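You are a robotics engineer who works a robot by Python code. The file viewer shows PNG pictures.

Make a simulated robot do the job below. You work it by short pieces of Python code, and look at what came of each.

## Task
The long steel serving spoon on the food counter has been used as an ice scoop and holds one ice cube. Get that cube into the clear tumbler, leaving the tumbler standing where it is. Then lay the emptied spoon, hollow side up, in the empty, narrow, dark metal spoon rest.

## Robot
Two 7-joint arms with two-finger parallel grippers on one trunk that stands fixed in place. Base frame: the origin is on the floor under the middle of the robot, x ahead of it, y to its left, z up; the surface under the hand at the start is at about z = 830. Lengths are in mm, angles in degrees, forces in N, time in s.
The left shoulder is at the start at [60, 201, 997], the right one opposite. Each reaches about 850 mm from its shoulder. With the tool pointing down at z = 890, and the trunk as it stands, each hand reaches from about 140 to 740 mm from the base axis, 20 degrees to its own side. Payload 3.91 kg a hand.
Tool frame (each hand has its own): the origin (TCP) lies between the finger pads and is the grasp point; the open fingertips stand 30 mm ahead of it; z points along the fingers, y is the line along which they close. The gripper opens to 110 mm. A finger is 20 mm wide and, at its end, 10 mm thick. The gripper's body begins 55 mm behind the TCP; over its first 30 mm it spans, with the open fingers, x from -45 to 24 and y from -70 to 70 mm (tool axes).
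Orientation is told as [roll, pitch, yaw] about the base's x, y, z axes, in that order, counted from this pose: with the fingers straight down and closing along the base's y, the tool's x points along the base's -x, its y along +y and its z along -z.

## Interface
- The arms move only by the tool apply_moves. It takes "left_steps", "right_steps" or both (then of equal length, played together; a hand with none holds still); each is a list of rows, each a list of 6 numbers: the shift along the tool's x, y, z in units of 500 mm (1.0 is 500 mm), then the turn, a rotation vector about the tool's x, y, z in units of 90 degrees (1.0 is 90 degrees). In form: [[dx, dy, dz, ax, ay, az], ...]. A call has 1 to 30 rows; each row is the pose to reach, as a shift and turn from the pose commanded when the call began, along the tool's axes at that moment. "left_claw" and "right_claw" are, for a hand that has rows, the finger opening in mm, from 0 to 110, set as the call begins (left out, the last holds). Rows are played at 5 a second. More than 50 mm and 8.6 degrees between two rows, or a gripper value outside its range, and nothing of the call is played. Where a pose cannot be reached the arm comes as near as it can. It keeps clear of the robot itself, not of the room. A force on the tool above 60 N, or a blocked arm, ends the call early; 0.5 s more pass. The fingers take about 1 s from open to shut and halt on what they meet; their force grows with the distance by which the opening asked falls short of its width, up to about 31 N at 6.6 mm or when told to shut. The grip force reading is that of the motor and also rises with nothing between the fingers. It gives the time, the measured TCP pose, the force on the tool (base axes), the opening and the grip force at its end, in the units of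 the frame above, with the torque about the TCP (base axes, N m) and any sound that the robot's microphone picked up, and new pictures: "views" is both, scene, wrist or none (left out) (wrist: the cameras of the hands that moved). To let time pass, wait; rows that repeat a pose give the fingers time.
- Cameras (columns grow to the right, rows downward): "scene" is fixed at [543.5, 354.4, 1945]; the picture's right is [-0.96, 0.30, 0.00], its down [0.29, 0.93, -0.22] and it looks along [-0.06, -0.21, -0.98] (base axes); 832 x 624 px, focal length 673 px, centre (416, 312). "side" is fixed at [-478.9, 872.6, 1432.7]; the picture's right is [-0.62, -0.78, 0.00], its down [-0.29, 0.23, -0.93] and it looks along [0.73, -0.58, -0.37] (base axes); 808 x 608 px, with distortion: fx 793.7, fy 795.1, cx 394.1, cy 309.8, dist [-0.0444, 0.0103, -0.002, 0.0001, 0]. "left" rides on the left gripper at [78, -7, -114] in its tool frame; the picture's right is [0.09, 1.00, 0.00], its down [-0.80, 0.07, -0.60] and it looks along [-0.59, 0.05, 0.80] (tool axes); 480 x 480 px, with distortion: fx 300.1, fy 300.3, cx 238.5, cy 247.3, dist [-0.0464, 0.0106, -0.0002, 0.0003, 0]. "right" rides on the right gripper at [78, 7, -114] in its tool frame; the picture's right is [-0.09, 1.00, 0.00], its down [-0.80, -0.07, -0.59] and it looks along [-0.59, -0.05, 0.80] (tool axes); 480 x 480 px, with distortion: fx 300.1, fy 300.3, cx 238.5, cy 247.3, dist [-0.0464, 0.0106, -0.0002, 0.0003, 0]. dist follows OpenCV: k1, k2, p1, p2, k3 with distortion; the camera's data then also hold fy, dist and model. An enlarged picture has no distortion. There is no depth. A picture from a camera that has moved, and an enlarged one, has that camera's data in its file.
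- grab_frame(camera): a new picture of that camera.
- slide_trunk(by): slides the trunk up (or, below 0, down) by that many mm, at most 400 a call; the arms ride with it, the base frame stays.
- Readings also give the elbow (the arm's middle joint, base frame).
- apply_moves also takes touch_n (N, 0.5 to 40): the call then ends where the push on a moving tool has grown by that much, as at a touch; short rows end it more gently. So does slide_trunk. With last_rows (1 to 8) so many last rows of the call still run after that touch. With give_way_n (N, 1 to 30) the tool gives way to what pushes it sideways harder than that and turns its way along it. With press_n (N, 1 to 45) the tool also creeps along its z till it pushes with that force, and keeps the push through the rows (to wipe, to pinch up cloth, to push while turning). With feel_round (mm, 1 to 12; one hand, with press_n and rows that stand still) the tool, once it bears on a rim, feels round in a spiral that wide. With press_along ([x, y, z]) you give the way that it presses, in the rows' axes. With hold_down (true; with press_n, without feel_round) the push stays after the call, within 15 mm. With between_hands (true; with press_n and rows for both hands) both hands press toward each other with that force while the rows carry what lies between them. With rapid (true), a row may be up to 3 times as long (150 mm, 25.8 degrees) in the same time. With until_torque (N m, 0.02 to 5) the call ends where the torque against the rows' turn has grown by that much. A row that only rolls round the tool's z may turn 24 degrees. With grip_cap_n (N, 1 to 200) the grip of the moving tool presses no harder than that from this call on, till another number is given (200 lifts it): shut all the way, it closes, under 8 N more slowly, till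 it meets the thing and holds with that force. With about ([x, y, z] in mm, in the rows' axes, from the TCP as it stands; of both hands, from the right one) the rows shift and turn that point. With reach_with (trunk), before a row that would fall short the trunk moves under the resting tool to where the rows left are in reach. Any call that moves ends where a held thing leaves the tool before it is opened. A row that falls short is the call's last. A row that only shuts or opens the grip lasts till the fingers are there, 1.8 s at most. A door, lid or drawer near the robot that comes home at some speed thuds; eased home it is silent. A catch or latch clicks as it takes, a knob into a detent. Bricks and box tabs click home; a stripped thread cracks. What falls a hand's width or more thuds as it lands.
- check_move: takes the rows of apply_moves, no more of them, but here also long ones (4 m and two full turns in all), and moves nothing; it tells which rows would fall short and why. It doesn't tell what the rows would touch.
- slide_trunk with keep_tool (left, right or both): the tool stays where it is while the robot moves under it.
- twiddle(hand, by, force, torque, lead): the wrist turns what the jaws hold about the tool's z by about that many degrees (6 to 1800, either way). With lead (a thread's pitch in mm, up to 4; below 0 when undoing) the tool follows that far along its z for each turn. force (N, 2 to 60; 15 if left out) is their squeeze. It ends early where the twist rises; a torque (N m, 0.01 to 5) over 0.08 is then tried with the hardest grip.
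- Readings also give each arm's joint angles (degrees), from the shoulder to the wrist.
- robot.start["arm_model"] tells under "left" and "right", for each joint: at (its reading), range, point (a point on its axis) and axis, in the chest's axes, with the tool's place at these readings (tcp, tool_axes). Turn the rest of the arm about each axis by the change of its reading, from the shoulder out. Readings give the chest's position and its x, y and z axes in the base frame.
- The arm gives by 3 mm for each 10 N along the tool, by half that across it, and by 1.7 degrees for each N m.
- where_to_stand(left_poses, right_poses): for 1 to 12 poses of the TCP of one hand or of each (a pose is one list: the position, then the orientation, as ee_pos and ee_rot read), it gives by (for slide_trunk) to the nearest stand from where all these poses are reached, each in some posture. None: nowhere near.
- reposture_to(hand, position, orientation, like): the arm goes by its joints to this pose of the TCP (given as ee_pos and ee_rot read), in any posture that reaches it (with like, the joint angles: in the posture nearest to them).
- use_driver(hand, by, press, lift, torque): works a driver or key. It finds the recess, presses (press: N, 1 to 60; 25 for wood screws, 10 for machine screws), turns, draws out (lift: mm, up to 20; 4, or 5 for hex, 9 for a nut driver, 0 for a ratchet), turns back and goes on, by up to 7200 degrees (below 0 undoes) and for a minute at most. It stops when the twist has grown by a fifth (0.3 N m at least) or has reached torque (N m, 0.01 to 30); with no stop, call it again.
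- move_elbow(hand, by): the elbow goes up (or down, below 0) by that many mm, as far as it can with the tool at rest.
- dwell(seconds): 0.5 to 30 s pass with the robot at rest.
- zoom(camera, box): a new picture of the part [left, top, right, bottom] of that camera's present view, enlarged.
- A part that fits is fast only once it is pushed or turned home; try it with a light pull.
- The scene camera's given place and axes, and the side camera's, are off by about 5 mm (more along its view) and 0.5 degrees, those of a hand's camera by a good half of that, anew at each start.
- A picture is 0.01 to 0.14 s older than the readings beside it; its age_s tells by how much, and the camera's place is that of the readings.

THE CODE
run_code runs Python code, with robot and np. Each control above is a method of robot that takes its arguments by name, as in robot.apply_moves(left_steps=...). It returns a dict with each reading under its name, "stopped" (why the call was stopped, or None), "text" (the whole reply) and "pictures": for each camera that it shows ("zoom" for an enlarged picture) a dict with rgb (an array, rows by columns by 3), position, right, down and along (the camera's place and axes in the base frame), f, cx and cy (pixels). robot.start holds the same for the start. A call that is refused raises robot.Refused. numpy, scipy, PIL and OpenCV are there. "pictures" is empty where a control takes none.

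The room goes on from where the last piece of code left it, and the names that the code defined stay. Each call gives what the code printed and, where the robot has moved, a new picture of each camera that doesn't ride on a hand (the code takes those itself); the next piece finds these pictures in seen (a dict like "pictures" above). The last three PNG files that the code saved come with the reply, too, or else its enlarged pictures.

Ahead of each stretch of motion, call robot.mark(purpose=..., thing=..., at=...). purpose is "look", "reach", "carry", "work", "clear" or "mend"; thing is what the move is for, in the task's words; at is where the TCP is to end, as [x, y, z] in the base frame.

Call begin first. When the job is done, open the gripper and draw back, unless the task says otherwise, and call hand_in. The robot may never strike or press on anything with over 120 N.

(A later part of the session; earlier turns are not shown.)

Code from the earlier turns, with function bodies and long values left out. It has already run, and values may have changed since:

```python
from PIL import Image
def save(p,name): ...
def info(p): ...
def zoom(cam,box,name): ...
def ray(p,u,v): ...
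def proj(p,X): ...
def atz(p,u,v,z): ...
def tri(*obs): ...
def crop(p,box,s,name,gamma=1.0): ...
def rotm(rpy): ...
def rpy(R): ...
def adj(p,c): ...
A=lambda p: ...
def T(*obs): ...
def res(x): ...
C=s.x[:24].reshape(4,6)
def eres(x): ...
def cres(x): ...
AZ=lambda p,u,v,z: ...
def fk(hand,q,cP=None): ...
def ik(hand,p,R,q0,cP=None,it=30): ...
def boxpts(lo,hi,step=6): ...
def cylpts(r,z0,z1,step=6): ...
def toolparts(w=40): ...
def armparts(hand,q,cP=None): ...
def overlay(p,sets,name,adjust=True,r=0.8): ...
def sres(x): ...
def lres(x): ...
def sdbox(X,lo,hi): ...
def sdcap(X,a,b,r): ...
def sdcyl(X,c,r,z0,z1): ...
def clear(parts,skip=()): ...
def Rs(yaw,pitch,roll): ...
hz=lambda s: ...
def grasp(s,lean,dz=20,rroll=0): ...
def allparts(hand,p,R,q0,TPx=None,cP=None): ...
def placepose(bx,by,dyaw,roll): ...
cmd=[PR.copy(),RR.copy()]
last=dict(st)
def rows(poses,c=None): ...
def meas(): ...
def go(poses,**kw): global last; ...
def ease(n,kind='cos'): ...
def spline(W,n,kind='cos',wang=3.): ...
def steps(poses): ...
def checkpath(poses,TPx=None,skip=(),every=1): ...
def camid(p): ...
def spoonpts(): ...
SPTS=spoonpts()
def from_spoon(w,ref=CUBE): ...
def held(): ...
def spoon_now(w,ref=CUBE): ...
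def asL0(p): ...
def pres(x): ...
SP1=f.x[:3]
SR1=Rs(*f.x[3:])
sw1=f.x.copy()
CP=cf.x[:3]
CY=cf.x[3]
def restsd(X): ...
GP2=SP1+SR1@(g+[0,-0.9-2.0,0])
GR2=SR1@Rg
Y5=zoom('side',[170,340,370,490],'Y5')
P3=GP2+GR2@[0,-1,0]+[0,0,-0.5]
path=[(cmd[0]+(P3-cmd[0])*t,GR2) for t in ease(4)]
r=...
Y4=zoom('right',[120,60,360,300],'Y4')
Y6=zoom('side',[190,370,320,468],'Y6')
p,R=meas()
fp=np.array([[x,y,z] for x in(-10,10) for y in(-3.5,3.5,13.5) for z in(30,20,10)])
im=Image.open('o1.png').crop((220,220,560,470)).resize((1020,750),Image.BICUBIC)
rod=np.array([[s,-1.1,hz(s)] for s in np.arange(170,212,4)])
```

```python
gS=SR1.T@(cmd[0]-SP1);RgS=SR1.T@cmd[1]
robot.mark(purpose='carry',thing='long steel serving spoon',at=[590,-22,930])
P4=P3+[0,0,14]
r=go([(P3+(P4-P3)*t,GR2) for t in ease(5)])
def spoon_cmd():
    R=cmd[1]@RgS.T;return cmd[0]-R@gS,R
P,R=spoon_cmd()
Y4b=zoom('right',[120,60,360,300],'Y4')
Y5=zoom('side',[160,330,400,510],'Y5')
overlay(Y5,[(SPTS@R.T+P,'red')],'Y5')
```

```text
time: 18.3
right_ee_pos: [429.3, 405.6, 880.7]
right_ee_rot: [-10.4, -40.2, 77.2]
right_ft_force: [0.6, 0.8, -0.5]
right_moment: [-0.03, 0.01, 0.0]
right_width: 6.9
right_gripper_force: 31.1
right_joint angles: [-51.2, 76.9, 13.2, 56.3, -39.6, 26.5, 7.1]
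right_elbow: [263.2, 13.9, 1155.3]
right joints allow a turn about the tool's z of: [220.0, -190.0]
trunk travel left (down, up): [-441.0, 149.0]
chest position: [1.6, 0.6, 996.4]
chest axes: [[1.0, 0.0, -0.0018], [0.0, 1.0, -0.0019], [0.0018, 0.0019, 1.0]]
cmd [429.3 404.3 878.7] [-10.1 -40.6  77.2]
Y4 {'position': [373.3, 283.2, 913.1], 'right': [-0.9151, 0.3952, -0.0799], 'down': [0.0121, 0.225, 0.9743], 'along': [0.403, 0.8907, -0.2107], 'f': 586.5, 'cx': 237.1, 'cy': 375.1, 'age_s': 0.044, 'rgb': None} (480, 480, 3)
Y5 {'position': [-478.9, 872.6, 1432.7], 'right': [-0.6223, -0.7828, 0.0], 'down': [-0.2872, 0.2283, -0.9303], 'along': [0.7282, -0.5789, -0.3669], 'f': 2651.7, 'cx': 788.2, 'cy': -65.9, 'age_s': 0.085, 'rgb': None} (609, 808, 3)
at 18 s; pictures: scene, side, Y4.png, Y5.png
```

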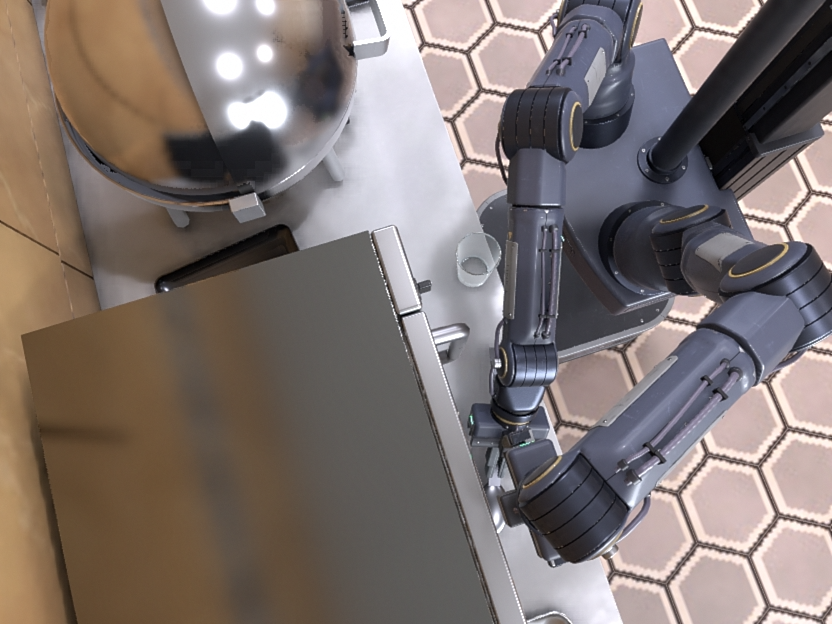

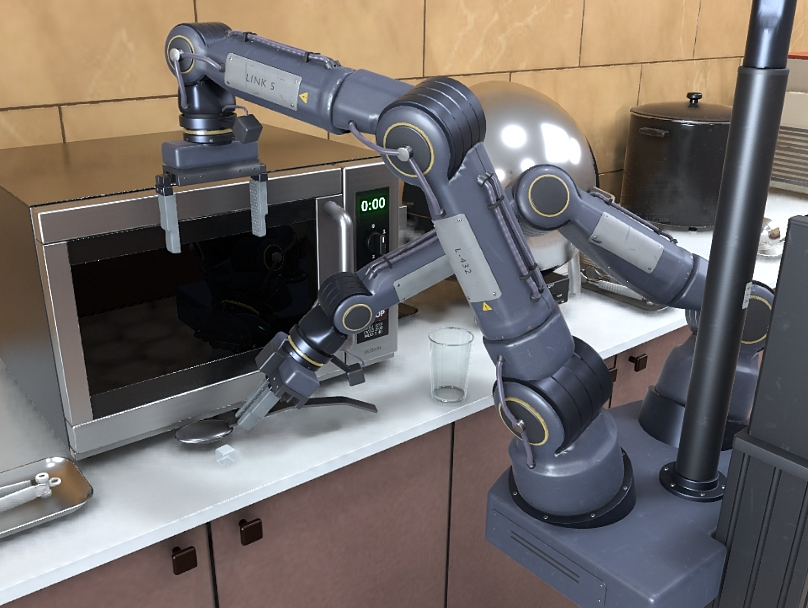

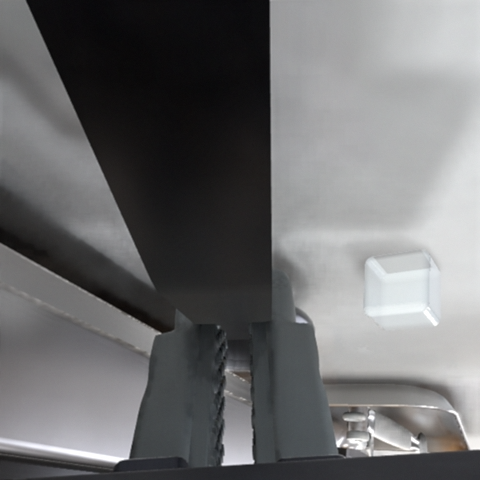

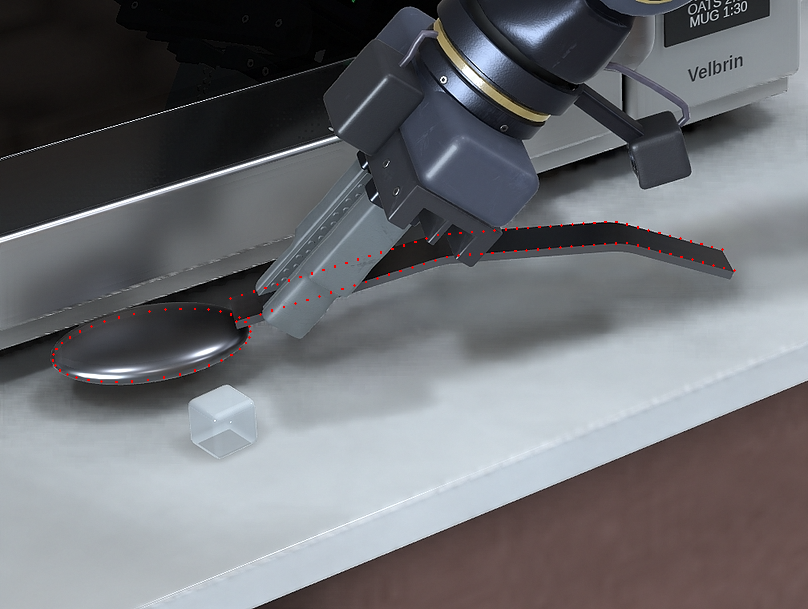

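```python
cmdL=[np.array([435.2,440.2,1160.8]),rotm([0,0,0])]
GRIP=np.array([192,0,hz(192)])
P,R=spoon_cmd();w0=np.r_[P+R@GRIP,sw1[3:]]
Wk=[w0,[408,402,950,70,0,-4.6],[384,335,998,68,0,-4.6],[378,160,1000,57,0,-4.6],[425,5,985,30,0,-5],[500,-52,915,13,0,-7]]
Wp=spline(Wk,30)
pathR=[from_spoon(w,GRIP) for w in Wp]
checkpath(pathR,held(),skip=['counter'],every=1)
RCu=rotm([0,0,CY]);PRL=np.r_[CP[:2],900]
WL=spline([np.r_[cmdL[0],0,0,0],[404,464,1060,0,0,4],np.r_[PRL,0,0,CY]],18)
pathL=[tuple(cmdL)]*12+[(w[:3],rotm(w[3:])) for w in WL]
from scipy.spatial import cKDTree
def checkboth(pathL,pathR,TL,TR,every=1):
    qa=last['left_joint angles'];qb=last['right_joint angles'];cP=np.array(last['chest position'])
    for i,(a,b) in enumerate(zip(pathL,pathR)):
        da,qa,ea=allparts('left',*a,qa,TL,cP);db,qb,eb=allparts('right',*b,qb,TR,cP)
        if i%every==0 or i==len(pathL)-1: print(i,a[0],qa.round(),round(ea),'arms',cKDTree(np.vstack(list(da.values()))).query(np.vstack(list(db.values()))[::3])[0].min().round(),clear(da)[:3])
checkboth(pathL,pathR,toolparts(50),held(),2)
print(robot.check_move(right_steps=rows(pathR),left_steps=rows(pathL,cmdL))['text'])
```

```text
0 [428.8 404.3 880.8] [-51.  77.  14.  56. -39.  27.   6.] 0 [(4.9, 'spoon', 'mw'), (14.4, 'spoon', 'cube'), (15.1, 'body', 'mw')]
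1 [427.5 404.2 886.9] [-51.  77.  14.  56. -39.  27.   6.] 0 [(6.3, 'spoon', 'mw'), (13.6, 'spoon', 'cube'), (16.4, 'body', 'mw')]
2 [425.2 403.7 896.9] [-51.  76.  14.  56. -39.  28.   6.] 0 [(8.5, 'spoon', 'mw'), (17.0, 'spoon', 'cube'), (18.7, 'body', 'mw')]
3 [422.  402.6 910.1] [-51.  74.  15.  57. -39.  29.   6.] 0 [(11.6, 'spoon', 'mw'), (21.9, 'body', 'mw'), (27.2, 'spoon', 'cube')]
4 [418.  400.4 925.9] [-52.  72.  15.  57. -39.  31.   7.] 0 [(15.5, 'spoon', 'mw'), (26.0, 'body', 'mw'), (38.9, 'j6', 'doorh')]
5 [413.  396.9 943.1] [-52.  70.  15.  58. -38.  32.   7.] 0 [(20.2, 'spoon', 'mw'), (31.1, 'body', 'mw'), (41.8, 'j6', 'doorh')]
6 [407.2 391.9 960.3] [-53.  68.  15.  60. -38.  33.   8.] 0 [(25.8, 'spoon', 'mw'), (37.1, 'body', 'mw'), (45.6, 'j6', 'doorh')]
7 [399.5 380.8 978.3] [-53.  64.  15.  63. -38.  34.   9.] 0 [(32.9, 'spoon', 'mw'), (43.9, 'body', 'doorh'), (44.9, 'body', 'mw')]
8 [390.2 358.8 997. ] [-53.  59.  15.  69. -38.  33.  11.] 0 [(33.9, 'body', 'doorh'), (41.3, 'spoon', 'mw'), (54.6, 'body', 'mw')]
9 [ 383.1  331.4 1009. ] [-52.  53.  14.  75. -38.  32.  12.] 0 [(27.2, 'body', 'doorh'), (47.2, 'spoon', 'mw'), (53.0, 'wrist', 'doorh')]
10 [ 380.6  303.9 1010.4] [-52.  49.  13.  82. -38.  30.  14.] 0 [(19.4, 'body', 'doorh'), (46.6, 'spoon', 'tum'), (48.1, 'spoon', 'mw')]
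11 [ 378.6  272.7 1010.9] [-51.  44.  11.  88. -39.  28.  16.] 0 [(13.5, 'body', 'doorh'), (42.6, 'fing', 'doorh'), (44.6, 'spoon', 'tum')]
12 [ 376.9  238.8 1011.4] [-50.  40.   9.  95. -39.  25.  18.] 0 [(30.3, 'body', 'doorh'), (32.3, 'fing', 'doorh'), (37.0, 'spoon', 'doorh')]
13 [ 375.6  203.7 1011.7] [-50.  35.   7. 101. -40.  24.  21.] 0 [(9.9, 'spoon', 'doorh'), (29.2, 'fing', 'doorh'), (45.0, 'spoon', 'mw')]
14 [ 374.6  169.4 1011.8] [-50.  30.   5. 107. -41.  22.  23.] 0 [(-8.7, 'spoon', 'doorh'), (42.2, 'spoon', 'mw'), (48.1, 'body', 'knob')]
15 [ 374.4  137.3 1011.7] [-50.  26.   2. 111. -42.  22.  25.] 0 [(-10.7, 'spoon', 'doorh'), (38.3, 'spoon', 'mw'), (52.6, 'fing', 'tum')]
16 [ 377.9  105.3 1010.6] [-52.  22.  -2. 115. -45.  21.  29.] 0 [(20.0, 'spoon', 'doorh'), (29.0, 'spoon', 'mw'), (45.8, 'fing', 'tum')]
17 [ 384.8   74.3 1008.5] [-53.  19.  -7. 118. -48.  21.  34.] 0 [(15.6, 'spoon', 'mw'), (43.7, 'fing', 'tum'), (44.9, 'spoon', 'tum')]
18 [ 393.9   46.1 1005.6] [-55.  18. -11. 120. -51.  22.  40.] 0 [(0.1, 'spoon', 'mw'), (43.7, 'fing', 'tum'), (46.1, 'spoon', 'tum')]
19 [ 404.    21.9 1002. ] [-56.  17. -15. 122. -55.  22.  46.] 0 [(-1.8, 'spoon', 'mw'), (55.5, 'fing', 'tum'), (56.8, 'spoon', 'tum')]
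20 [414.1   2.6 998.1] [-57.  17. -19. 122. -58.  23.  50.] 0 [(22.4, 'spoon', 'mw'), (71.7, 'fing', 'tum'), (72.9, 'spoon', 'tum')]
21 [424.3 -12.3 992.5] [-57.  18. -21. 122. -61.  23.  55.] 0 [(42.5, 'spoon', 'mw'), (86.6, 'body', 'tum'), (87.0, 'fing', 'tum')]
22 [436.1 -24.5 982.6] [-58.  20. -24. 122. -65.  22.  60.] 0 [(59.6, 'spoon', 'mw'), (76.8, 'body', 'dish'), (82.2, 'body', 'tum')]
23 [448.3 -34.4 970.8] [-58.  22. -27. 122. -69.  20.  65.] 0 [(63.3, 'body', 'dish'), (73.8, 'spoon', 'mw'), (78.3, 'body', 'tum')]
24 [460.  -42.  958.7] [-58.  26. -30. 121. -73.  19.  71.] 0 [(51.6, 'body', 'dish'), (71.8, 'spoon', 'dish'), (76.9, 'body', 'tum')]
25 [470.3 -47.7 947.8] [-58.  29. -33. 120. -76.  17.  76.] 0 [(43.6, 'body', 'dish'), (64.4, 'spoon', 'dish'), (77.7, 'fing', 'dish')]
26 [478.8 -51.6 938.8] [-58.  31. -34. 119. -78.  16.  80.] 0 [(40.2, 'body', 'dish'), (59.7, 'spoon', 'dish'), (69.9, 'motor', 'dish')]
27 [485.1 -54.2 932.2] [-58.  33. -36. 119. -80.  15.  83.] 0 [(39.2, 'body', 'dish'), (56.9, 'spoon', 'dish'), (63.9, 'spoon', 'rest')]
28 [488.9 -55.6 928.3] [-58.  35. -36. 118. -81.  14.  84.] 0 [(38.3, 'body', 'dish'), (55.5, 'spoon', 'dish'), (58.6, 'spoon', 'rest')]
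29 [490.2 -56.1 926.9] [-58.  35. -36. 118. -81.  14.  85.] 0 [(37.5, 'body', 'dish'), (55.1, 'spoon', 'dish'), (56.8, 'spoon', 'rest')]
steps (np.float64(35.08145862347348), np.float64(5.404001820703147))
0 [ 435.2  440.2 1160.8] [  6.  16. -13.  54. -16. 103. -23.] 0 arms 125.0 [(35.1, 'body', 'mw'), (39.1, 'motor', 'mw'), (39.8, 'fing', 'mw')]
2 [ 435.2  440.2 1160.8] [  6.  16. -13.  54. -16. 103. -23.] 0 arms 118.0 [(35.1, 'body', 'mw'), (39.1, 'motor', 'mw'), (39.8, 'fing', 'mw')]
4 [ 435.2  440.2 1160.8] [  6.  16. -13.  54. -16. 103. -23.] 0 arms 105.0 [(35.1, 'body', 'mw'), (39.1, 'motor', 'mw'), (39.8, 'fing', 'mw')]
6 [ 435.2  440.2 1160.8] [  6.  16. -13.  54. -16. 103. -23.] 0 arms 84.0 [(35.1, 'body', 'mw'), (39.1, 'motor', 'mw'), (39.8, 'fing', 'mw')]
8 [ 435.2  440.2 1160.8] [  6.  16. -13.  54. -16. 103. -23.] 0 arms 85.0 [(35.1, 'body', 'mw'), (39.1, 'motor', 'mw'), (39.8, 'fing', 'mw')]
10 [ 435.2  440.2 1160.8] [  6.  16. -13.  54. -16. 103. -23.] 0 arms 128.0 [(35.1, 'body', 'mw'), (39.1, 'motor', 'mw'), (39.8, 'fing', 'mw')]
12 [ 434.4  440.8 1159. ] [  7.  16. -13.  55. -16. 102. -23.] 0 arms 157.0 [(34.4, 'body', 'mw'), (37.4, 'motor', 'mw'), (40.5, 'fing', 'mw')]
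14 [ 428.2  445.4 1144.5] [  7.  15. -13.  59. -16.  99. -23.] 0 arms 191.0 [(25.3, 'motor', 'mw'), (32.9, 'body', 'mw'), (46.3, 'fing', 'mw')]
16 [ 417.2  453.5 1117. ] [  9.  13. -14.  66. -15.  94. -22.] 0 arms 242.0 [(22.2, 'motor', 'mw'), (41.9, 'body', 'mw'), (43.0, 'wrist', 'mw')]
18 [ 406.4  461.7 1079.2] [ 11.  11. -15.  74. -15.  86. -22.] 0 arms 298.0 [(32.6, 'motor', 'mw'), (41.6, 'wrist', 'mw'), (51.2, 'body', 'mw')]
20 [ 402.5  465.9 1035. ] [ 13.  12. -16.  80. -15.  79. -22.] 0 arms 326.0 [(36.1, 'motor', 'mw'), (45.6, 'wrist', 'mw'), (48.1, 'j6', 'mw')]
22 [400.5 468.6 989.9] [ 15.  14. -17.  86. -14.  71. -21.] 0 arms 347.0 [(35.2, 'j6', 'mw'), (37.9, 'motor', 'mw'), (47.6, 'wrist', 'mw')]
24 [399.3 470.3 949.3] [ 16.  17. -18.  90. -13.  64. -21.] 0 arms 365.0 [(36.0, 'j6', 'mw'), (38.8, 'motor', 'mw'), (48.7, 'wrist', 'mw')]
26 [398.9 470.9 918.6] [ 18.  19. -18.  92. -12.  59. -21.] 0 arms 363.0 [(36.2, 'j6', 'mw'), (38.4, 'fing', 'cube'), (39.1, 'motor', 'mw')]
28 [398.8 471.  902.1] [ 18.  21. -18.  93. -12.  56. -21.] 0 arms 356.0 [(23.2, 'fing', 'cube'), (36.2, 'j6', 'mw'), (39.1, 'motor', 'mw')]
29 [398.8 471.  900. ] [ 19.  21. -18.  93. -12.  56. -21.] 0 arms 354.0 [(21.4, 'fing', 'cube'), (36.2, 'j6', 'mw'), (39.1, 'motor', 'mw')]
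every row is in reach
at 18 s; pictures: scene, side
```

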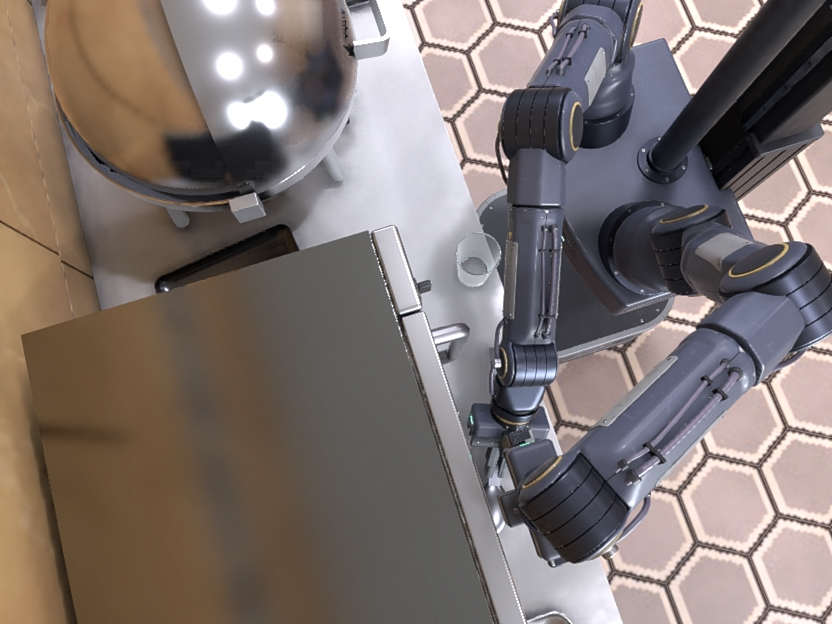

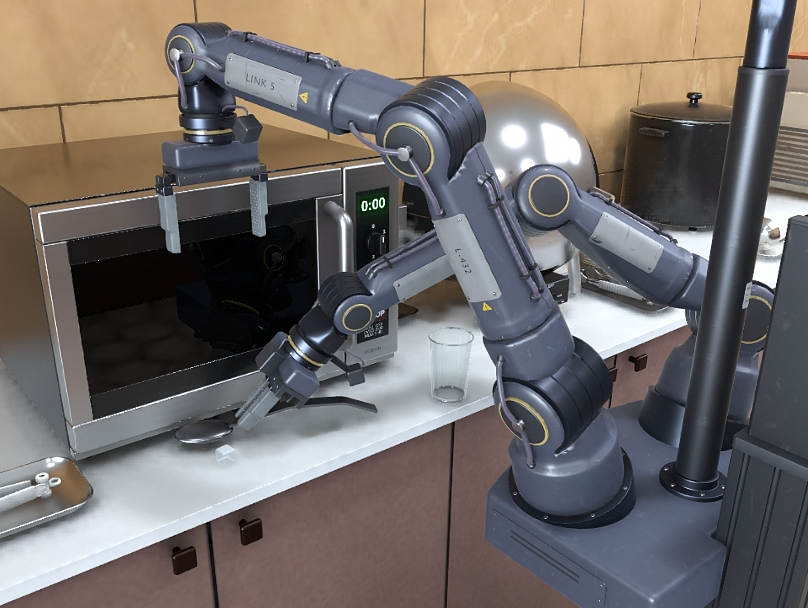

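```python
Wk=[w0,[402,402,948,70,0,-4.6],[362,335,996,69,0,-4.6],[346,160,998,62,0,-4.6],[358,50,996,48,0,-4.6],[408,-22,980,30,0,-5],[500,-50,915,13,0,-7]]
Wp=spline(Wk,30)
pathR=[from_spoon(w,GRIP) for w in Wp]
checkpath(pathR,held(),skip=['counter'],every=1)
WL=spline([np.r_[cmdL[0],0,0,0],[404,460,1085,0,0,3],np.r_[PRL,0,0,CY]],18)
pathL=[tuple(cmdL)]*12+[(w[:3],rotm(w[3:])) for w in WL]
print(robot.check_move(right_steps=rows(pathR),left_steps=rows(pathL,cmdL))['text'])
```

```text
0 [428.7 404.3 880.9] [-51.  77.  14.  56. -39.  27.   6.] 0 [(5.0, 'spoon', 'mw'), (14.3, 'spoon', 'cube'), (15.2, 'body', 'mw')]
1 [427.1 404.1 887.3] [-51.  77.  14.  56. -39.  27.   6.] 0 [(6.6, 'spoon', 'mw'), (13.4, 'spoon', 'cube'), (16.8, 'body', 'mw')]
2 [424.3 403.6 897.7] [-51.  75.  14.  56. -39.  28.   7.] 0 [(9.3, 'spoon', 'mw'), (17.1, 'spoon', 'cube'), (19.7, 'body', 'mw')]
3 [420.2 402.3 911.5] [-52.  74.  14.  57. -39.  29.   7.] 0 [(13.3, 'spoon', 'mw'), (23.8, 'body', 'mw'), (28.1, 'spoon', 'cube')]
4 [414.7 399.9 927.8] [-52.  72.  15.  58. -39.  30.   7.] 0 [(18.6, 'spoon', 'mw'), (29.3, 'body', 'mw'), (41.7, 'j6', 'doorh')]
5 [407.8 395.9 945.2] [-53.  69.  15.  59. -38.  32.   8.] 0 [(25.3, 'spoon', 'mw'), (36.4, 'body', 'mw'), (46.4, 'j6', 'doorh')]
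6 [399.2 390.4 962.2] [-53.  67.  15.  61. -38.  33.   9.] 0 [(33.7, 'spoon', 'mw'), (45.1, 'body', 'mw'), (52.4, 'body', 'doorh')]
7 [386.6 376.9 980.6] [-54.  62.  14.  66. -38.  33.  11.] 0 [(45.9, 'spoon', 'mw'), (48.1, 'body', 'doorh'), (57.8, 'body', 'mw')]
8 [371.8 353.8 998.3] [-54.  57.  14.  73. -38.  32.  13.] 0 [(46.7, 'body', 'doorh'), (60.3, 'spoon', 'mw'), (66.1, 'spoon', 'tum')]
9 [ 360.8  326.4 1007.7] [-54.  51.  13.  80. -38.  30.  15.] 0 [(43.4, 'body', 'doorh'), (58.7, 'spoon', 'tum'), (70.7, 'spoon', 'mw')]
10 [ 355.6  297.5 1008.5] [-54.  47.  12.  86. -39.  28.  17.] 0 [(40.7, 'body', 'doorh'), (51.4, 'spoon', 'tum'), (74.6, 'fing', 'doorh')]
11 [ 351.   263.9 1009.1] [-53.  41.  10.  94. -39.  25.  18.] 0 [(40.0, 'body', 'doorh'), (52.1, 'spoon', 'tum'), (65.4, 'fing', 'doorh')]
12 [ 347.2  227.2 1009.5] [-52.  36.   9. 101. -40.  23.  20.] 0 [(51.8, 'spoon', 'doorh'), (58.2, 'body', 'doorh'), (58.3, 'fing', 'doorh')]
13 [ 344.5  189.4 1009.7] [-51.  31.   8. 107. -40.  22.  21.] 0 [(33.0, 'spoon', 'doorh'), (63.7, 'fing', 'doorh'), (70.3, 'spoon', 'tum')]
14 [ 343.1  152.6 1009.8] [-50.  25.   6. 113. -41.  20.  21.] 0 [(23.7, 'spoon', 'doorh'), (54.4, 'fing', 'tum'), (66.8, 'spoon', 'tum')]
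15 [ 343.8  117.  1009.7] [-49.  20.   4. 118. -41.  20.  23.] 0 [(28.2, 'spoon', 'doorh'), (45.0, 'fing', 'tum'), (47.6, 'spoon', 'tum')]
16 [ 346.6   82.2 1009.1] [-50.  16.   1. 122. -43.  20.  26.] 0 [(43.2, 'spoon', 'tum'), (44.3, 'fing', 'tum'), (50.3, 'spoon', 'doorh')]
17 [ 350.9   50.7 1008.2] [-51.  12.  -3. 125. -47.  21.  31.] 0 [(38.7, 'spoon', 'tum'), (43.4, 'fing', 'tum'), (53.9, 'spoon', 'mw')]
18 [ 358.1   23.2 1006.4] [-52.  10.  -7. 128. -51.  22.  37.] 0 [(40.1, 'spoon', 'tum'), (40.4, 'spoon', 'mw'), (46.1, 'fing', 'tum')]
19 [ 372.4   -2.2 1002. ] [-52.   9. -11. 128. -56.  23.  43.] 0 [(33.1, 'spoon', 'mw'), (44.4, 'spoon', 'tum'), (60.4, 'fing', 'tum')]
20 [389.6 -21.5 996. ] [-52.  10. -14. 128. -61.  23.  50.] 0 [(46.0, 'spoon', 'mw'), (65.4, 'spoon', 'tum'), (78.4, 'fing', 'tum')]
21 [405.8 -32.4 989.2] [-52.  12. -16. 127. -66.  23.  57.] 0 [(61.2, 'spoon', 'mw'), (85.6, 'spoon', 'tum'), (92.0, 'body', 'dish')]
22 [421.9 -40.2 979.9] [-52.  16. -19. 126. -70.  23.  63.] 0 [(74.4, 'spoon', 'mw'), (76.8, 'body', 'dish'), (91.3, 'body', 'tum')]
23 [437.6 -46.2 969. ] [-52.  19. -21. 125. -75.  22.  69.] 0 [(63.3, 'body', 'dish'), (78.4, 'spoon', 'dish'), (85.2, 'spoon', 'mw')]
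24 [452.3 -50.3 957.8] [-52.  23. -23. 123. -78.  21.  75.] 0 [(51.8, 'body', 'dish'), (68.5, 'spoon', 'dish'), (81.6, 'body', 'tum')]
25 [465.2 -52.7 947.5] [-52.  26. -25. 122. -81.  21.  79.] 0 [(44.1, 'body', 'dish'), (62.3, 'spoon', 'dish'), (77.3, 'fing', 'dish')]
26 [475.8 -53.8 938.8] [-51.  29. -26. 120. -83.  20.  83.] 0 [(40.8, 'body', 'dish'), (58.9, 'spoon', 'dish'), (70.2, 'motor', 'dish')]
27 [483.7 -54.1 932.3] [-51.  31. -26. 119. -84.  20.  85.] 0 [(40.0, 'body', 'dish'), (57.3, 'spoon', 'dish'), (64.6, 'spoon', 'rest')]
28 [488.5 -54.1 928.3] [-51.  32. -27. 118. -85.  20.  86.] 0 [(39.6, 'body', 'dish'), (56.8, 'spoon', 'dish'), (58.7, 'spoon', 'rest')]
29 [490.2 -54.1 926.9] [-51.  33. -27. 118. -85.  20.  87.] 0 [(38.9, 'body', 'dish'), (56.7, 'spoon', 'dish'), (56.7, 'spoon', 'rest')]
steps (np.float64(37.942250126160204), np.float64(5.9376760406383635))
every row is in reach
at 18 s; pictures: scene, side
```

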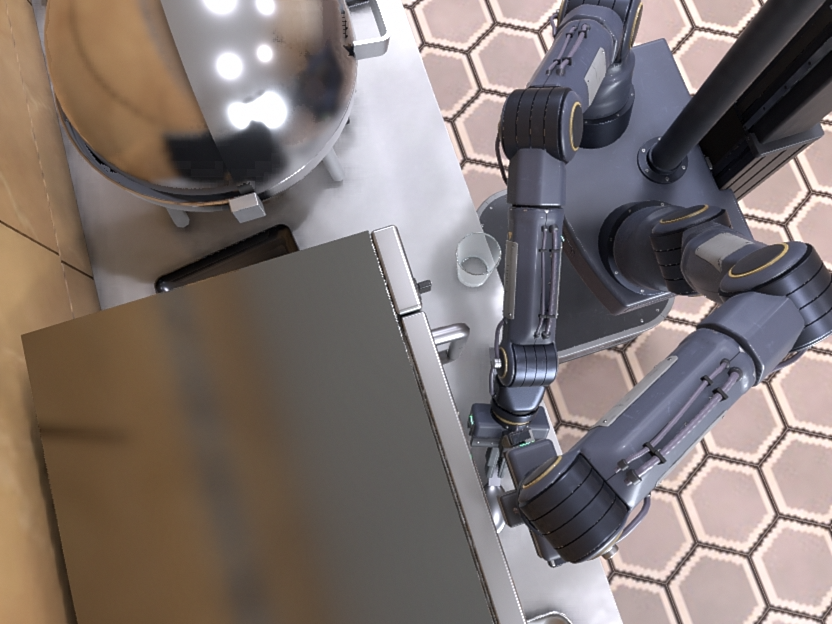

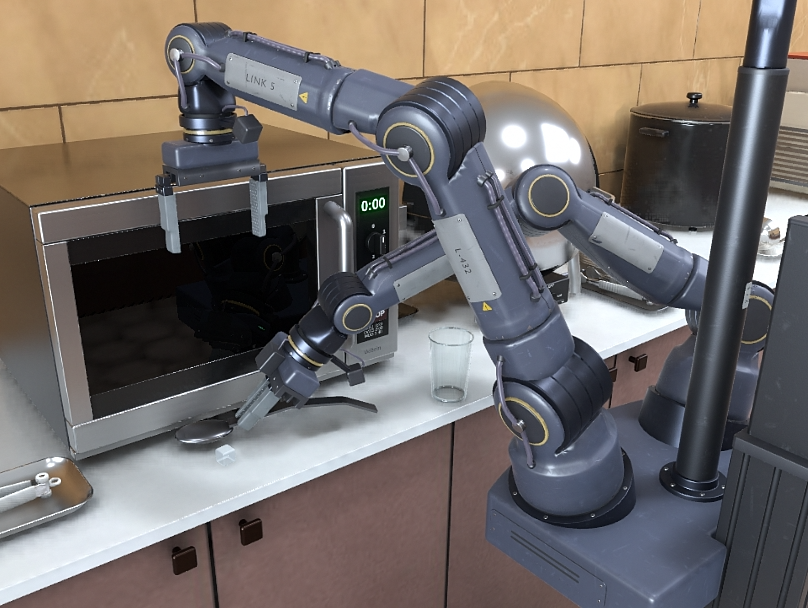

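```python
w1=np.array([396,402,925,70,0,-4.6])
Wp=spline([w0,w0+[-15,-3,18,0,0,0],w1],9)
path=[from_spoon(w,GRIP) for w in Wp]
checkpath(path,held(),skip=['counter'],every=2)
robot.mark(purpose='carry',thing='long steel serving spoon',at=pathR[-1][0].tolist())
r=go(path)
P,R=spoon_cmd()
Y4c=zoom('right',[120,60,360,300],'Y4')
Y5=zoom('side',[160,310,400,490],'Y5')
overlay(Y5,[(SPTS@R.T+P,'red')],'Y5')
def edges(p,rowsv=(10,120,240)):
    g=p['rgb'].mean(2);out=[]
    for v in rowsv:
        d=np.diff(g[v-2:v+3].mean(0));i=np.argmin(d[:260]);j=200+np.argmax(d[200:340])
        f=lambda k:float((np.abs(d[k-3:k+4])@np.arange(k-3,k+4)/np.abs(d[k-3:k+4]).sum()).round(1))
        out.append((f(i),f(j)))
    return out
for p in (Y4,Y4b,Y4c): print(edges(p))
```

```text
0 [427.8 404.1 880.2] [-51.  77.  14.  56. -39.  26.   7.] 0 [(5.9, 'spoon', 'mw'), (13.3, 'spoon', 'cube'), (16.1, 'body', 'mw')]
2 [417.8 402.2 891.7] [-52.  75.  13.  58. -39.  27.   8.] 0 [(8.5, 'spoon', 'cube'), (16.0, 'spoon', 'mw'), (26.1, 'body', 'mw')]
4 [405.8 398.2 910.9] [-53.  72.  13.  61. -39.  27.  10.] 0 [(26.7, 'spoon', 'cube'), (27.9, 'spoon', 'mw'), (38.2, 'body', 'mw')]
6 [397.2 393.5 929.2] [-54.  69.  13.  63. -39.  28.  11.] 0 [(35.9, 'spoon', 'mw'), (42.5, 'spoon', 'cube'), (46.9, 'body', 'mw')]
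8 [394.6 391.4 936.8] [-54.  68.  13.  64. -39.  29.  11.] 0 [(38.3, 'spoon', 'mw'), (49.4, 'spoon', 'cube'), (49.7, 'body', 'mw')]
steps (np.float64(11.930209683899237), np.float64(0.1701759579152988))
time: 20.4
right_ee_pos: [394.1, 391.9, 938.7]
right_ee_rot: [-10.2, -40.2, 76.7]
right_ft_force: [0.1, 0.4, -1.5]
right_moment: [-0.06, -0.03, 0.02]
right_width: 6.9
right_gripper_force: 31.1
right_joint angles: [-54.7, 67.6, 12.1, 63.9, -38.5, 29.0, 11.3]
right_elbow: [241.8, -10.4, 1205.3]
right joints allow a turn about the tool's z of: [220.0, -200.0]
trunk travel left (down, up): [-441.0, 149.0]
chest position: [1.5, 0.5, 996.4]
chest axes: [[1.0, 0.0, -0.0017], [0.0, 1.0, -0.0018], [0.0017, 0.0018, 1.0]]
cmd [394.6 391.4 936.8] [-10.  -40.6  76.6]
Y4 {'position': [338.4, 271.6, 971.2], 'right': [-0.9121, 0.4022, -0.0788], 'down': [0.0162, 0.2275, 0.9736], 'along': [0.4095, 0.8868, -0.214], 'f': 586.5, 'cx': 237.1, 'cy': 375.1, 'age_s': 0.046, 'rgb': None} (480, 480, 3)
Y5 {'position': [-478.9, 872.6, 1432.7], 'right': [-0.6223, -0.7828, 0.0], 'down': [-0.2872, 0.2283, -0.9303], 'along': [0.7282, -0.5789, -0.3669], 'f': 2653.6, 'cx': 788.2, 'cy': 1.1, 'age_s': 0.053, 'rgb': None} (609, 808, 3)
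[(28.6, 268.0), (77.9, 269.2), (131.8, 270.3)]
[(29.4, 268.8), (78.6, 269.7), (132.2, 270.7)]
[(30.0, 269.2), (79.0, 269.9), (132.3, 270.7)]
at 20 s; pictures: scene, side, Y4.png, Y5.png
```

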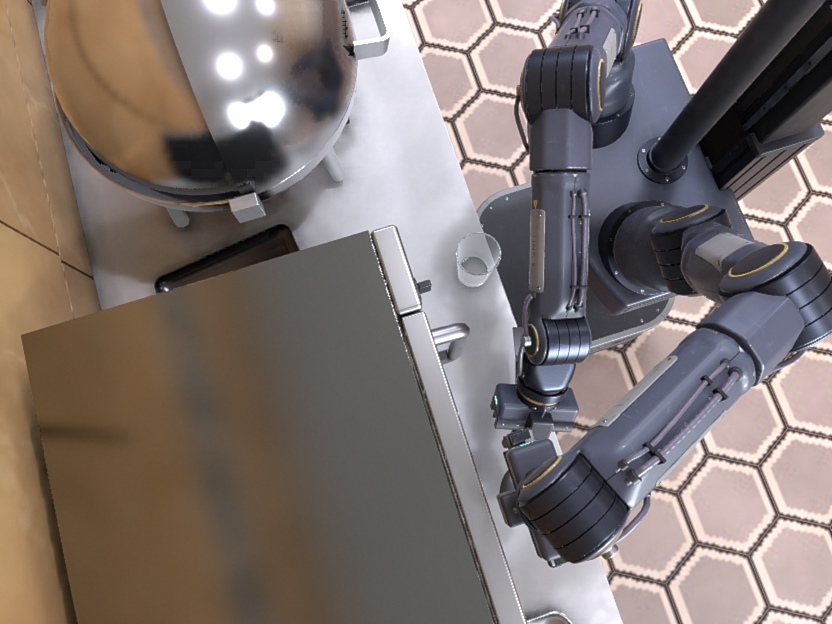

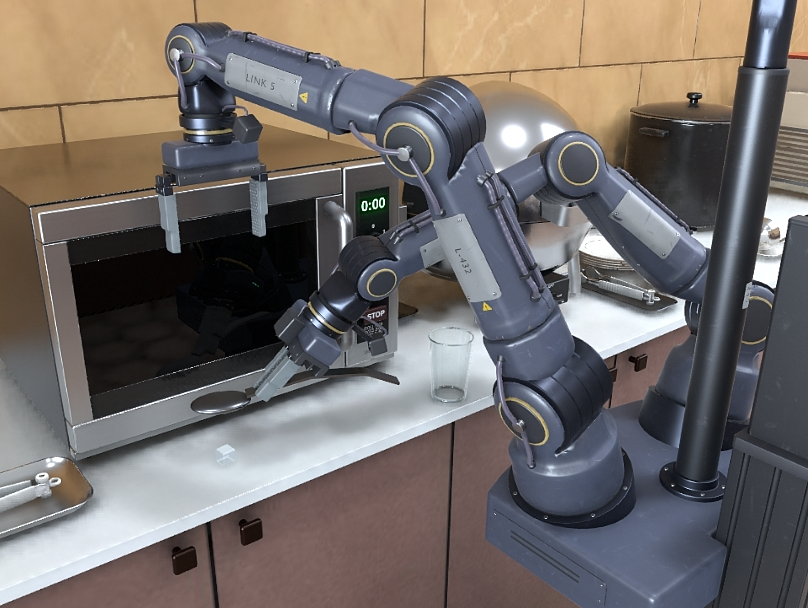

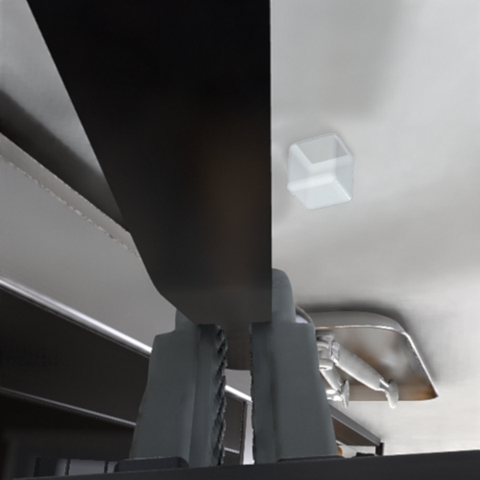

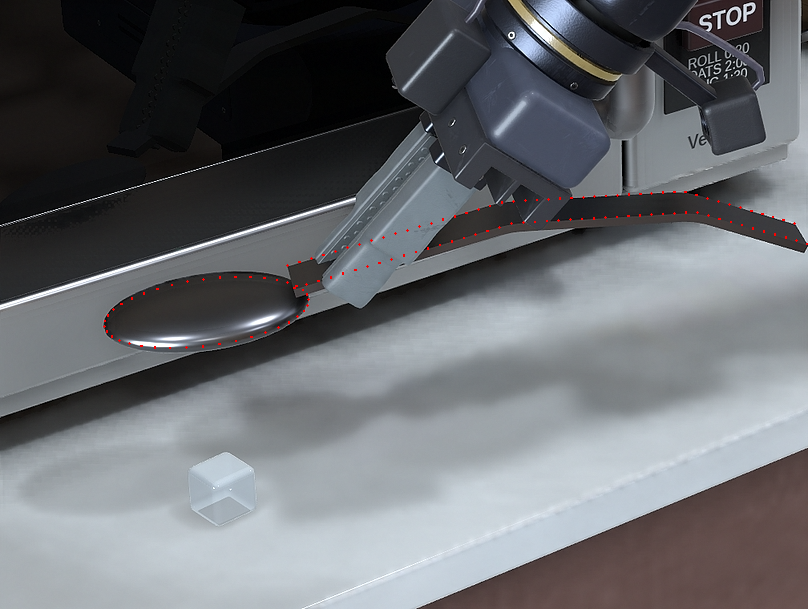

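```python
def measL(): return np.array(last['left_ee_pos']),rotm(last['left_ee_rot'])
def go2(pl=None,pr=None,**kw):
    global last
    a={}
    if pl: a['left_steps']=rows(pl,cmdL)
    if pr: a['right_steps']=rows(pr)
    r=robot.apply_moves(**a,**kw);last=r
    if pr: cmd[:]=meas() if r['stopped'] else (pr[-1][0].copy(),pr[-1][1].copy())
    if pl: cmdL[:]=measL() if r['stopped'] else (pl[-1][0].copy(),pl[-1][1].copy())
    print(r['text']);print('cmdL',cmdL[0],rpy(cmdL[1]),'cmd',cmd[0],rpy(cmd[1]));return r
Wk=[w1,[382,385,970,69.6,0,-4.6],[360,330,996,69,0,-4.6],[344,160,998,62,0,-4.6],[358,50,996,48,0,-4.6],[408,-22,980,30,0,-5],[500,-50,915,13,0,-7]]
pathR=[from_spoon(w,GRIP) for w in spline(Wk,28)]
checkpath(pathR,held(),skip=['counter'],every=2)
pathL=[tuple(cmdL)]*10+[(w[:3],rotm(w[3:])) for w in WL]
mn=min(clear({k:v@R.T+p for k,v in held().items()},['counter'])[0] for p,R in pathR);print(mn)
assert mn[0]>18
r=go2(pathL,pathR,left_claw=44)
V1=zoom('left',[140,70,350,280],'V1')
V2=zoom('side',[160,380,290,478],'V2')
p,R=cmdL
fp=np.array([[x,y,z] for x in(-10,10) for y in(-32,-22,22,32) for z in(30,20,10)])
CB=np.array([[x,y,z] for x in(-9.5,9.5) for y in(-9.5,9.5) for z in(-9.5,9.5)])@Rs(CY,0,0).T+CP
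overlay(V2,[(CB,'red'),(fp@R.T+p,'lime')],'V2')
overlay(adj(V1,C[2]),[(CB,'red'),(fp@measL()[1].T+measL()[0],'lime')],'V1',adjust=False)
R2=robot.grab_frame(camera='right')['pictures']['right'];save(R2,'R2.png')
```

```text
0 [394.  391.1 939.1] [-54.  68.  12.  63. -38.  29.  11.] 0 [(38.8, 'spoon', 'mw'), (50.2, 'body', 'mw'), (51.5, 'spoon', 'cube')]
2 [389.8 387.5 955.8] [-55.  66.  13.  64. -38.  31.  11.] 0 [(42.8, 'spoon', 'mw'), (54.5, 'body', 'doorh'), (54.5, 'body', 'mw')]
4 [380.9 375.  981.1] [-55.  62.  13.  67. -37.  32.  12.] 0 [(50.8, 'body', 'doorh'), (51.4, 'spoon', 'mw'), (63.6, 'body', 'mw')]
6 [ 364.2  340.  1003.5] [-55.  54.  13.  76. -37.  31.  14.] 0 [(46.8, 'body', 'doorh'), (62.3, 'spoon', 'tum'), (67.6, 'spoon', 'mw')]
8 [ 353.1  287.4 1008.6] [-54.  45.  11.  89. -38.  27.  16.] 0 [(40.6, 'body', 'doorh'), (50.7, 'spoon', 'tum'), (71.7, 'fing', 'doorh')]
10 [ 345.2  223.  1009.5] [-52.  35.   8. 102. -39.  23.  19.] 0 [(50.8, 'spoon', 'doorh'), (59.6, 'fing', 'doorh'), (62.3, 'body', 'doorh')]
12 [ 341.1  153.7 1009.8] [-51.  25.   5. 113. -40.  20.  21.] 0 [(25.8, 'spoon', 'doorh'), (54.8, 'fing', 'tum'), (67.1, 'spoon', 'tum')]
14 [ 345.1   85.3 1009.1] [-51.  16.  -0. 122. -43.  20.  26.] 0 [(43.5, 'spoon', 'tum'), (44.4, 'fing', 'tum'), (48.3, 'spoon', 'doorh')]
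16 [ 357.1   26.4 1006.8] [-53.  10.  -7. 127. -50.  22.  35.] 0 [(40.4, 'spoon', 'tum'), (42.2, 'spoon', 'mw'), (45.1, 'fing', 'tum')]
18 [387.6 -19.6 996.8] [-53.  10. -15. 128. -61.  23.  49.] 0 [(43.9, 'spoon', 'mw'), (62.7, 'spoon', 'tum'), (76.4, 'fing', 'tum')]
20 [420.2 -39.4 981. ] [-53.  15. -20. 126. -69.  23.  62.] 0 [(73.1, 'spoon', 'mw'), (78.4, 'body', 'dish'), (92.1, 'body', 'tum')]
22 [451.1 -50.  958.7] [-53.  23. -24. 123. -78.  21.  74.] 0 [(52.6, 'body', 'dish'), (69.2, 'spoon', 'dish'), (81.8, 'body', 'tum')]
24 [475.3 -53.8 939.3] [-53.  29. -27. 120. -83.  20.  82.] 0 [(40.9, 'body', 'dish'), (59.0, 'spoon', 'dish'), (70.5, 'motor', 'dish')]
26 [488.5 -54.1 928.3] [-52.  33. -28. 118. -85.  19.  86.] 0 [(39.6, 'body', 'dish'), (56.8, 'spoon', 'dish'), (58.8, 'spoon', 'rest')]
27 [490.2 -54.1 926.9] [-52.  33. -28. 118. -85.  19.  87.] 0 [(38.9, 'body', 'dish'), (56.7, 'spoon', 'dish'), (56.7, 'spoon', 'rest')]
steps (np.float64(34.84272667704009), np.float64(5.881111348464667))
(25.8, 'spoon', 'doorh')
time: 27.0
left_ee_pos: [397.7, 470.1, 900.8]
left_ee_rot: [0.0, 0.2, 7.6]
left_ft_force: [0.7, -0.4, -0.6]
left_moment: [0.0, 0.02, -0.03]
left_width: 43.7
left_gripper_force: 0.2
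left_joint angles: [18.2, 20.1, -18.2, 93.8, -12.4, 56.1, -21.1]
left_elbow: [173.0, 340.4, 1280.4]
right_ee_pos: [490.2, -54.0, 930.1]
right_ee_rot: [-13.0, -40.1, 21.3]
right_ft_force: [0.2, 0.3, -0.3]
right_moment: [-0.02, 0.02, -0.01]
right_width: 6.9
right_gripper_force: 31.0
right_joint angles: [-48.0, 31.4, -22.7, 118.1, -86.2, 21.9, 86.9]
right_elbow: [178.3, -177.9, 1312.5]
left joints allow a turn about the tool's z of: [160.0, -250.0]
right joints allow a turn about the tool's z of: [230.0, -260.0]
trunk travel left (down, up): [-441.0, 149.0]
chest position: [1.3, 1.1, 996.7]
chest axes: [[1.0, 0.0, -0.0016], [0.0, 1.0, -0.001], [0.0016, 0.001, 1.0]]
cmdL [398.8 471.  900. ] [0.  0.  7.9] cmd [490.2 -54.1 926.9] [-13.2 -40.2  21.6]
V1 {'position': [322.3, 451.0, 1016.2], 'right': [-0.2196, 0.9756, 0.0005], 'down': [0.7866, 0.1767, 0.5916], 'along': [0.5772, 0.1303, -0.8062], 'f': 672.2, 'cx': 225.1, 'cy': 405.6, 'age_s': 0.042, 'rgb': None} (480, 480, 3)
V2 {'position': [-478.9, 872.6, 1432.7], 'right': [-0.6223, -0.7828, 0.0], 'down': [-0.2872, 0.2283, -0.9303], 'along': [0.7282, -0.5789, -0.3669], 'f': 4880.8, 'cx': 1449.3, 'cy': -431.8, 'age_s': 0.059, 'rgb': None} (609, 808, 3)
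at 27 s; pictures: scene, side, V2.png, V1.png, R2.png
```

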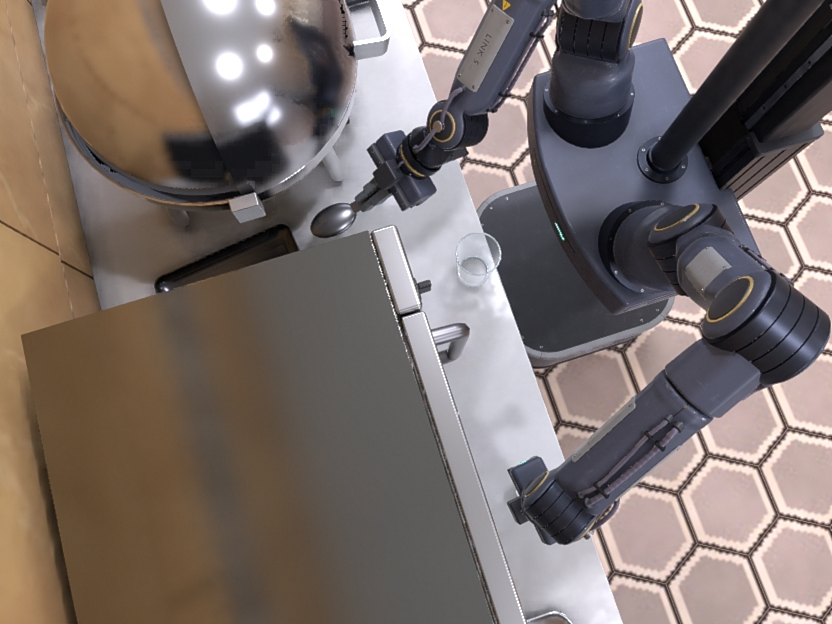

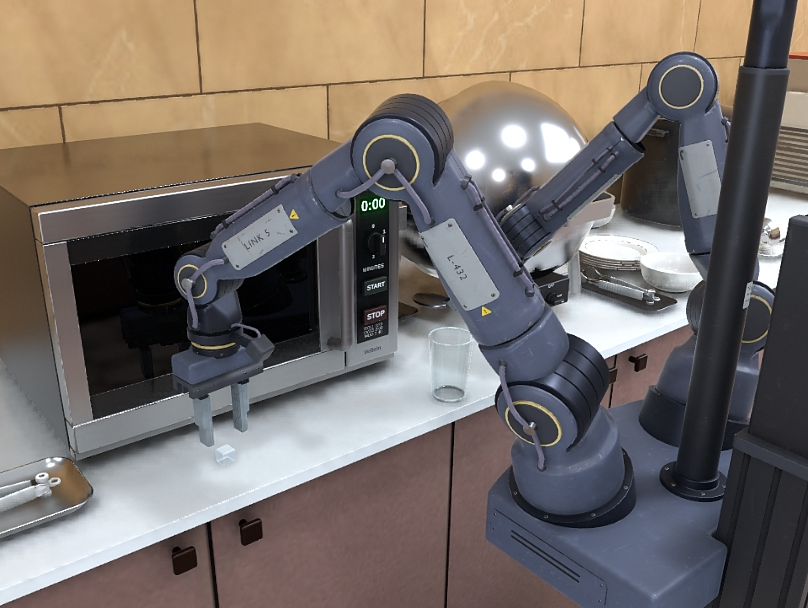

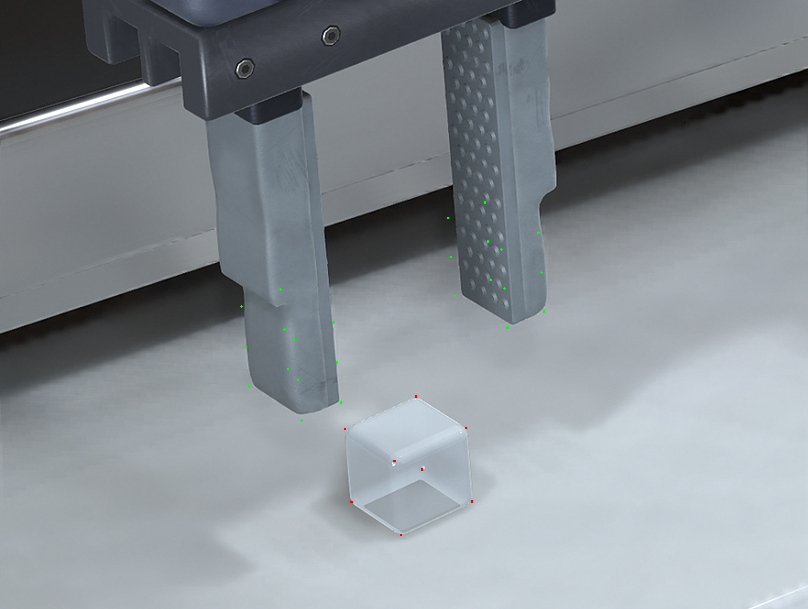

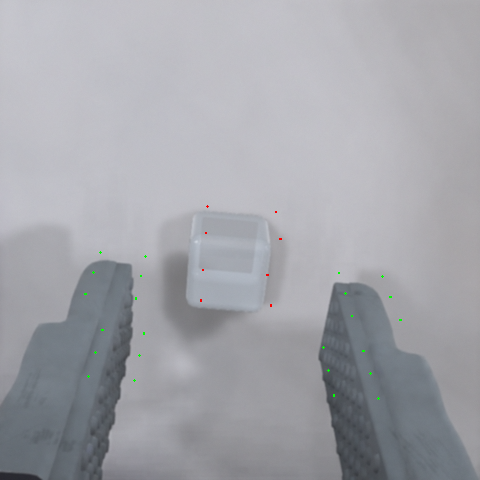

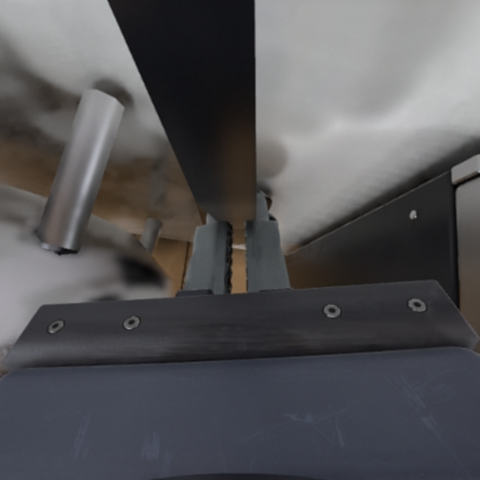

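```python
PG=np.r_[CP[0]+0.8,CP[1]+0.3,864.5];RG=rotm([0,0,6.5])
robot.mark(purpose='mend',thing='ice cube',at=PG.tolist())
pl=[(w[:3],rotm(w[3:])) for w in spline([np.r_[cmdL[0],0,0,CY],np.r_[PG,0,0,6.5]],5)]
r=go2(pl,left_claw=36)
r=go2([(PG,RG)]*3,left_claw=0,grip_cap_n=14)
V1=zoom('left',[140,90,350,300],'V1')
V2=zoom('side',[160,380,290,478],'V2')
```

```text
time: 28.3
left_ee_pos: [396.1, 469.4, 865.4]
left_ee_rot: [0.0, 0.1, 6.5]
left_ft_force: [0.0, 0.5, 0.5]
left_moment: [0.02, -0.01, -0.02]
left_width: 36.0
left_gripper_force: 0.1
left_joint angles: [20.0, 23.5, -18.0, 96.1, -12.0, 50.1, -22.6]
left_elbow: [184.2, 349.2, 1270.8]
right_ee_pos: [490.3, -53.9, 930.1]
right_ee_rot: [-13.0, -40.1, 21.4]
right_ft_force: [0.1, -0.4, -1.5]
right_moment: [0.03, 0.0, 0.02]
right_width: 6.9
right_gripper_force: 31.0
right_joint angles: [-48.0, 31.4, -22.7, 118.1, -86.2, 21.9, 86.9]
right_elbow: [178.3, -177.9, 1312.5]
left joints allow a turn about the tool's z of: [170.0, -250.0]
trunk travel left (down, up): [-441.0, 149.0]
chest position: [1.4, 1.1, 996.7]
chest axes: [[1.0, 0.0, -0.0017], [0.0, 1.0, -0.001], [0.0017, 0.001, 1.0]]
cmdL [399.6 471.3 864.5] [0.  0.  6.5] cmd [490.2 -54.1 926.9] [-13.2 -40.2  21.6]
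time: 30.1
left_ee_pos: [395.7, 469.4, 865.3]
left_ee_rot: [-0.1, 0.4, 6.6]
left_ft_force: [-0.5, -0.2, 0.6]
left_mean force: [-0.05, 0.04, 0.17]
left_moment: [0.03, -0.01, 0.0]
left_width: 20.3
left_gripper_force: 11.7
left_joint angles: [20.2, 23.6, -17.9, 95.9, -11.7, 50.4, -22.8]
left_elbow: [183.2, 353.1, 1271.6]
right_ee_pos: [490.2, -54.0, 930.1]
right_ee_rot: [-13.0, -40.1, 21.4]
right_ft_force: [0.2, -0.5, -0.1]
right_mean force: [0.05, 0.31, -0.75]
right_moment: [-0.01, 0.03, 0.02]
right_width: 6.9
right_gripper_force: 30.8
right_joint angles: [-48.0, 31.4, -22.7, 118.1, -86.2, 21.9, 86.9]
right_elbow: [178.3, -177.9, 1312.5]
left joints allow a turn about the tool's z of: [170.0, -250.0]
trunk travel left (down, up): [-441.0, 149.0]
chest position: [1.4, 1.1, 996.7]
chest axes: [[1.0, 0.0, -0.0017], [0.0, 1.0, -0.001], [0.0017, 0.001, 1.0]]
cmdL [399.6 471.3 864.5] [0.  0.  6.5] cmd [490.2 -54.1 926.9] [-13.2 -40.2  21.6]
V1 {'position': [320.8, 455.6, 980.5], 'right': [-0.2018, 0.9795, -0.0022], 'down': [0.7906, 0.1643, 0.5898], 'along': [0.5781, 0.1173, -0.8075], 'f': 674.1, 'cx': 225.0, 'cy': 360.0, 'age_s': 0.044, 'rgb': None} (480, 480, 3)
V2 {'position': [-478.9, 872.6, 1432.7], 'right': [-0.6223, -0.7828, 0.0], 'down': [-0.2872, 0.2283, -0.9303], 'along': [0.7282, -0.5789, -0.3669], 'f': 4880.8, 'cx': 1449.3, 'cy': -431.8, 'age_s': 0.095, 'rgb': None} (609, 808, 3)
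at 30 s; pictures: scene, side, V1.png, V2.png
```

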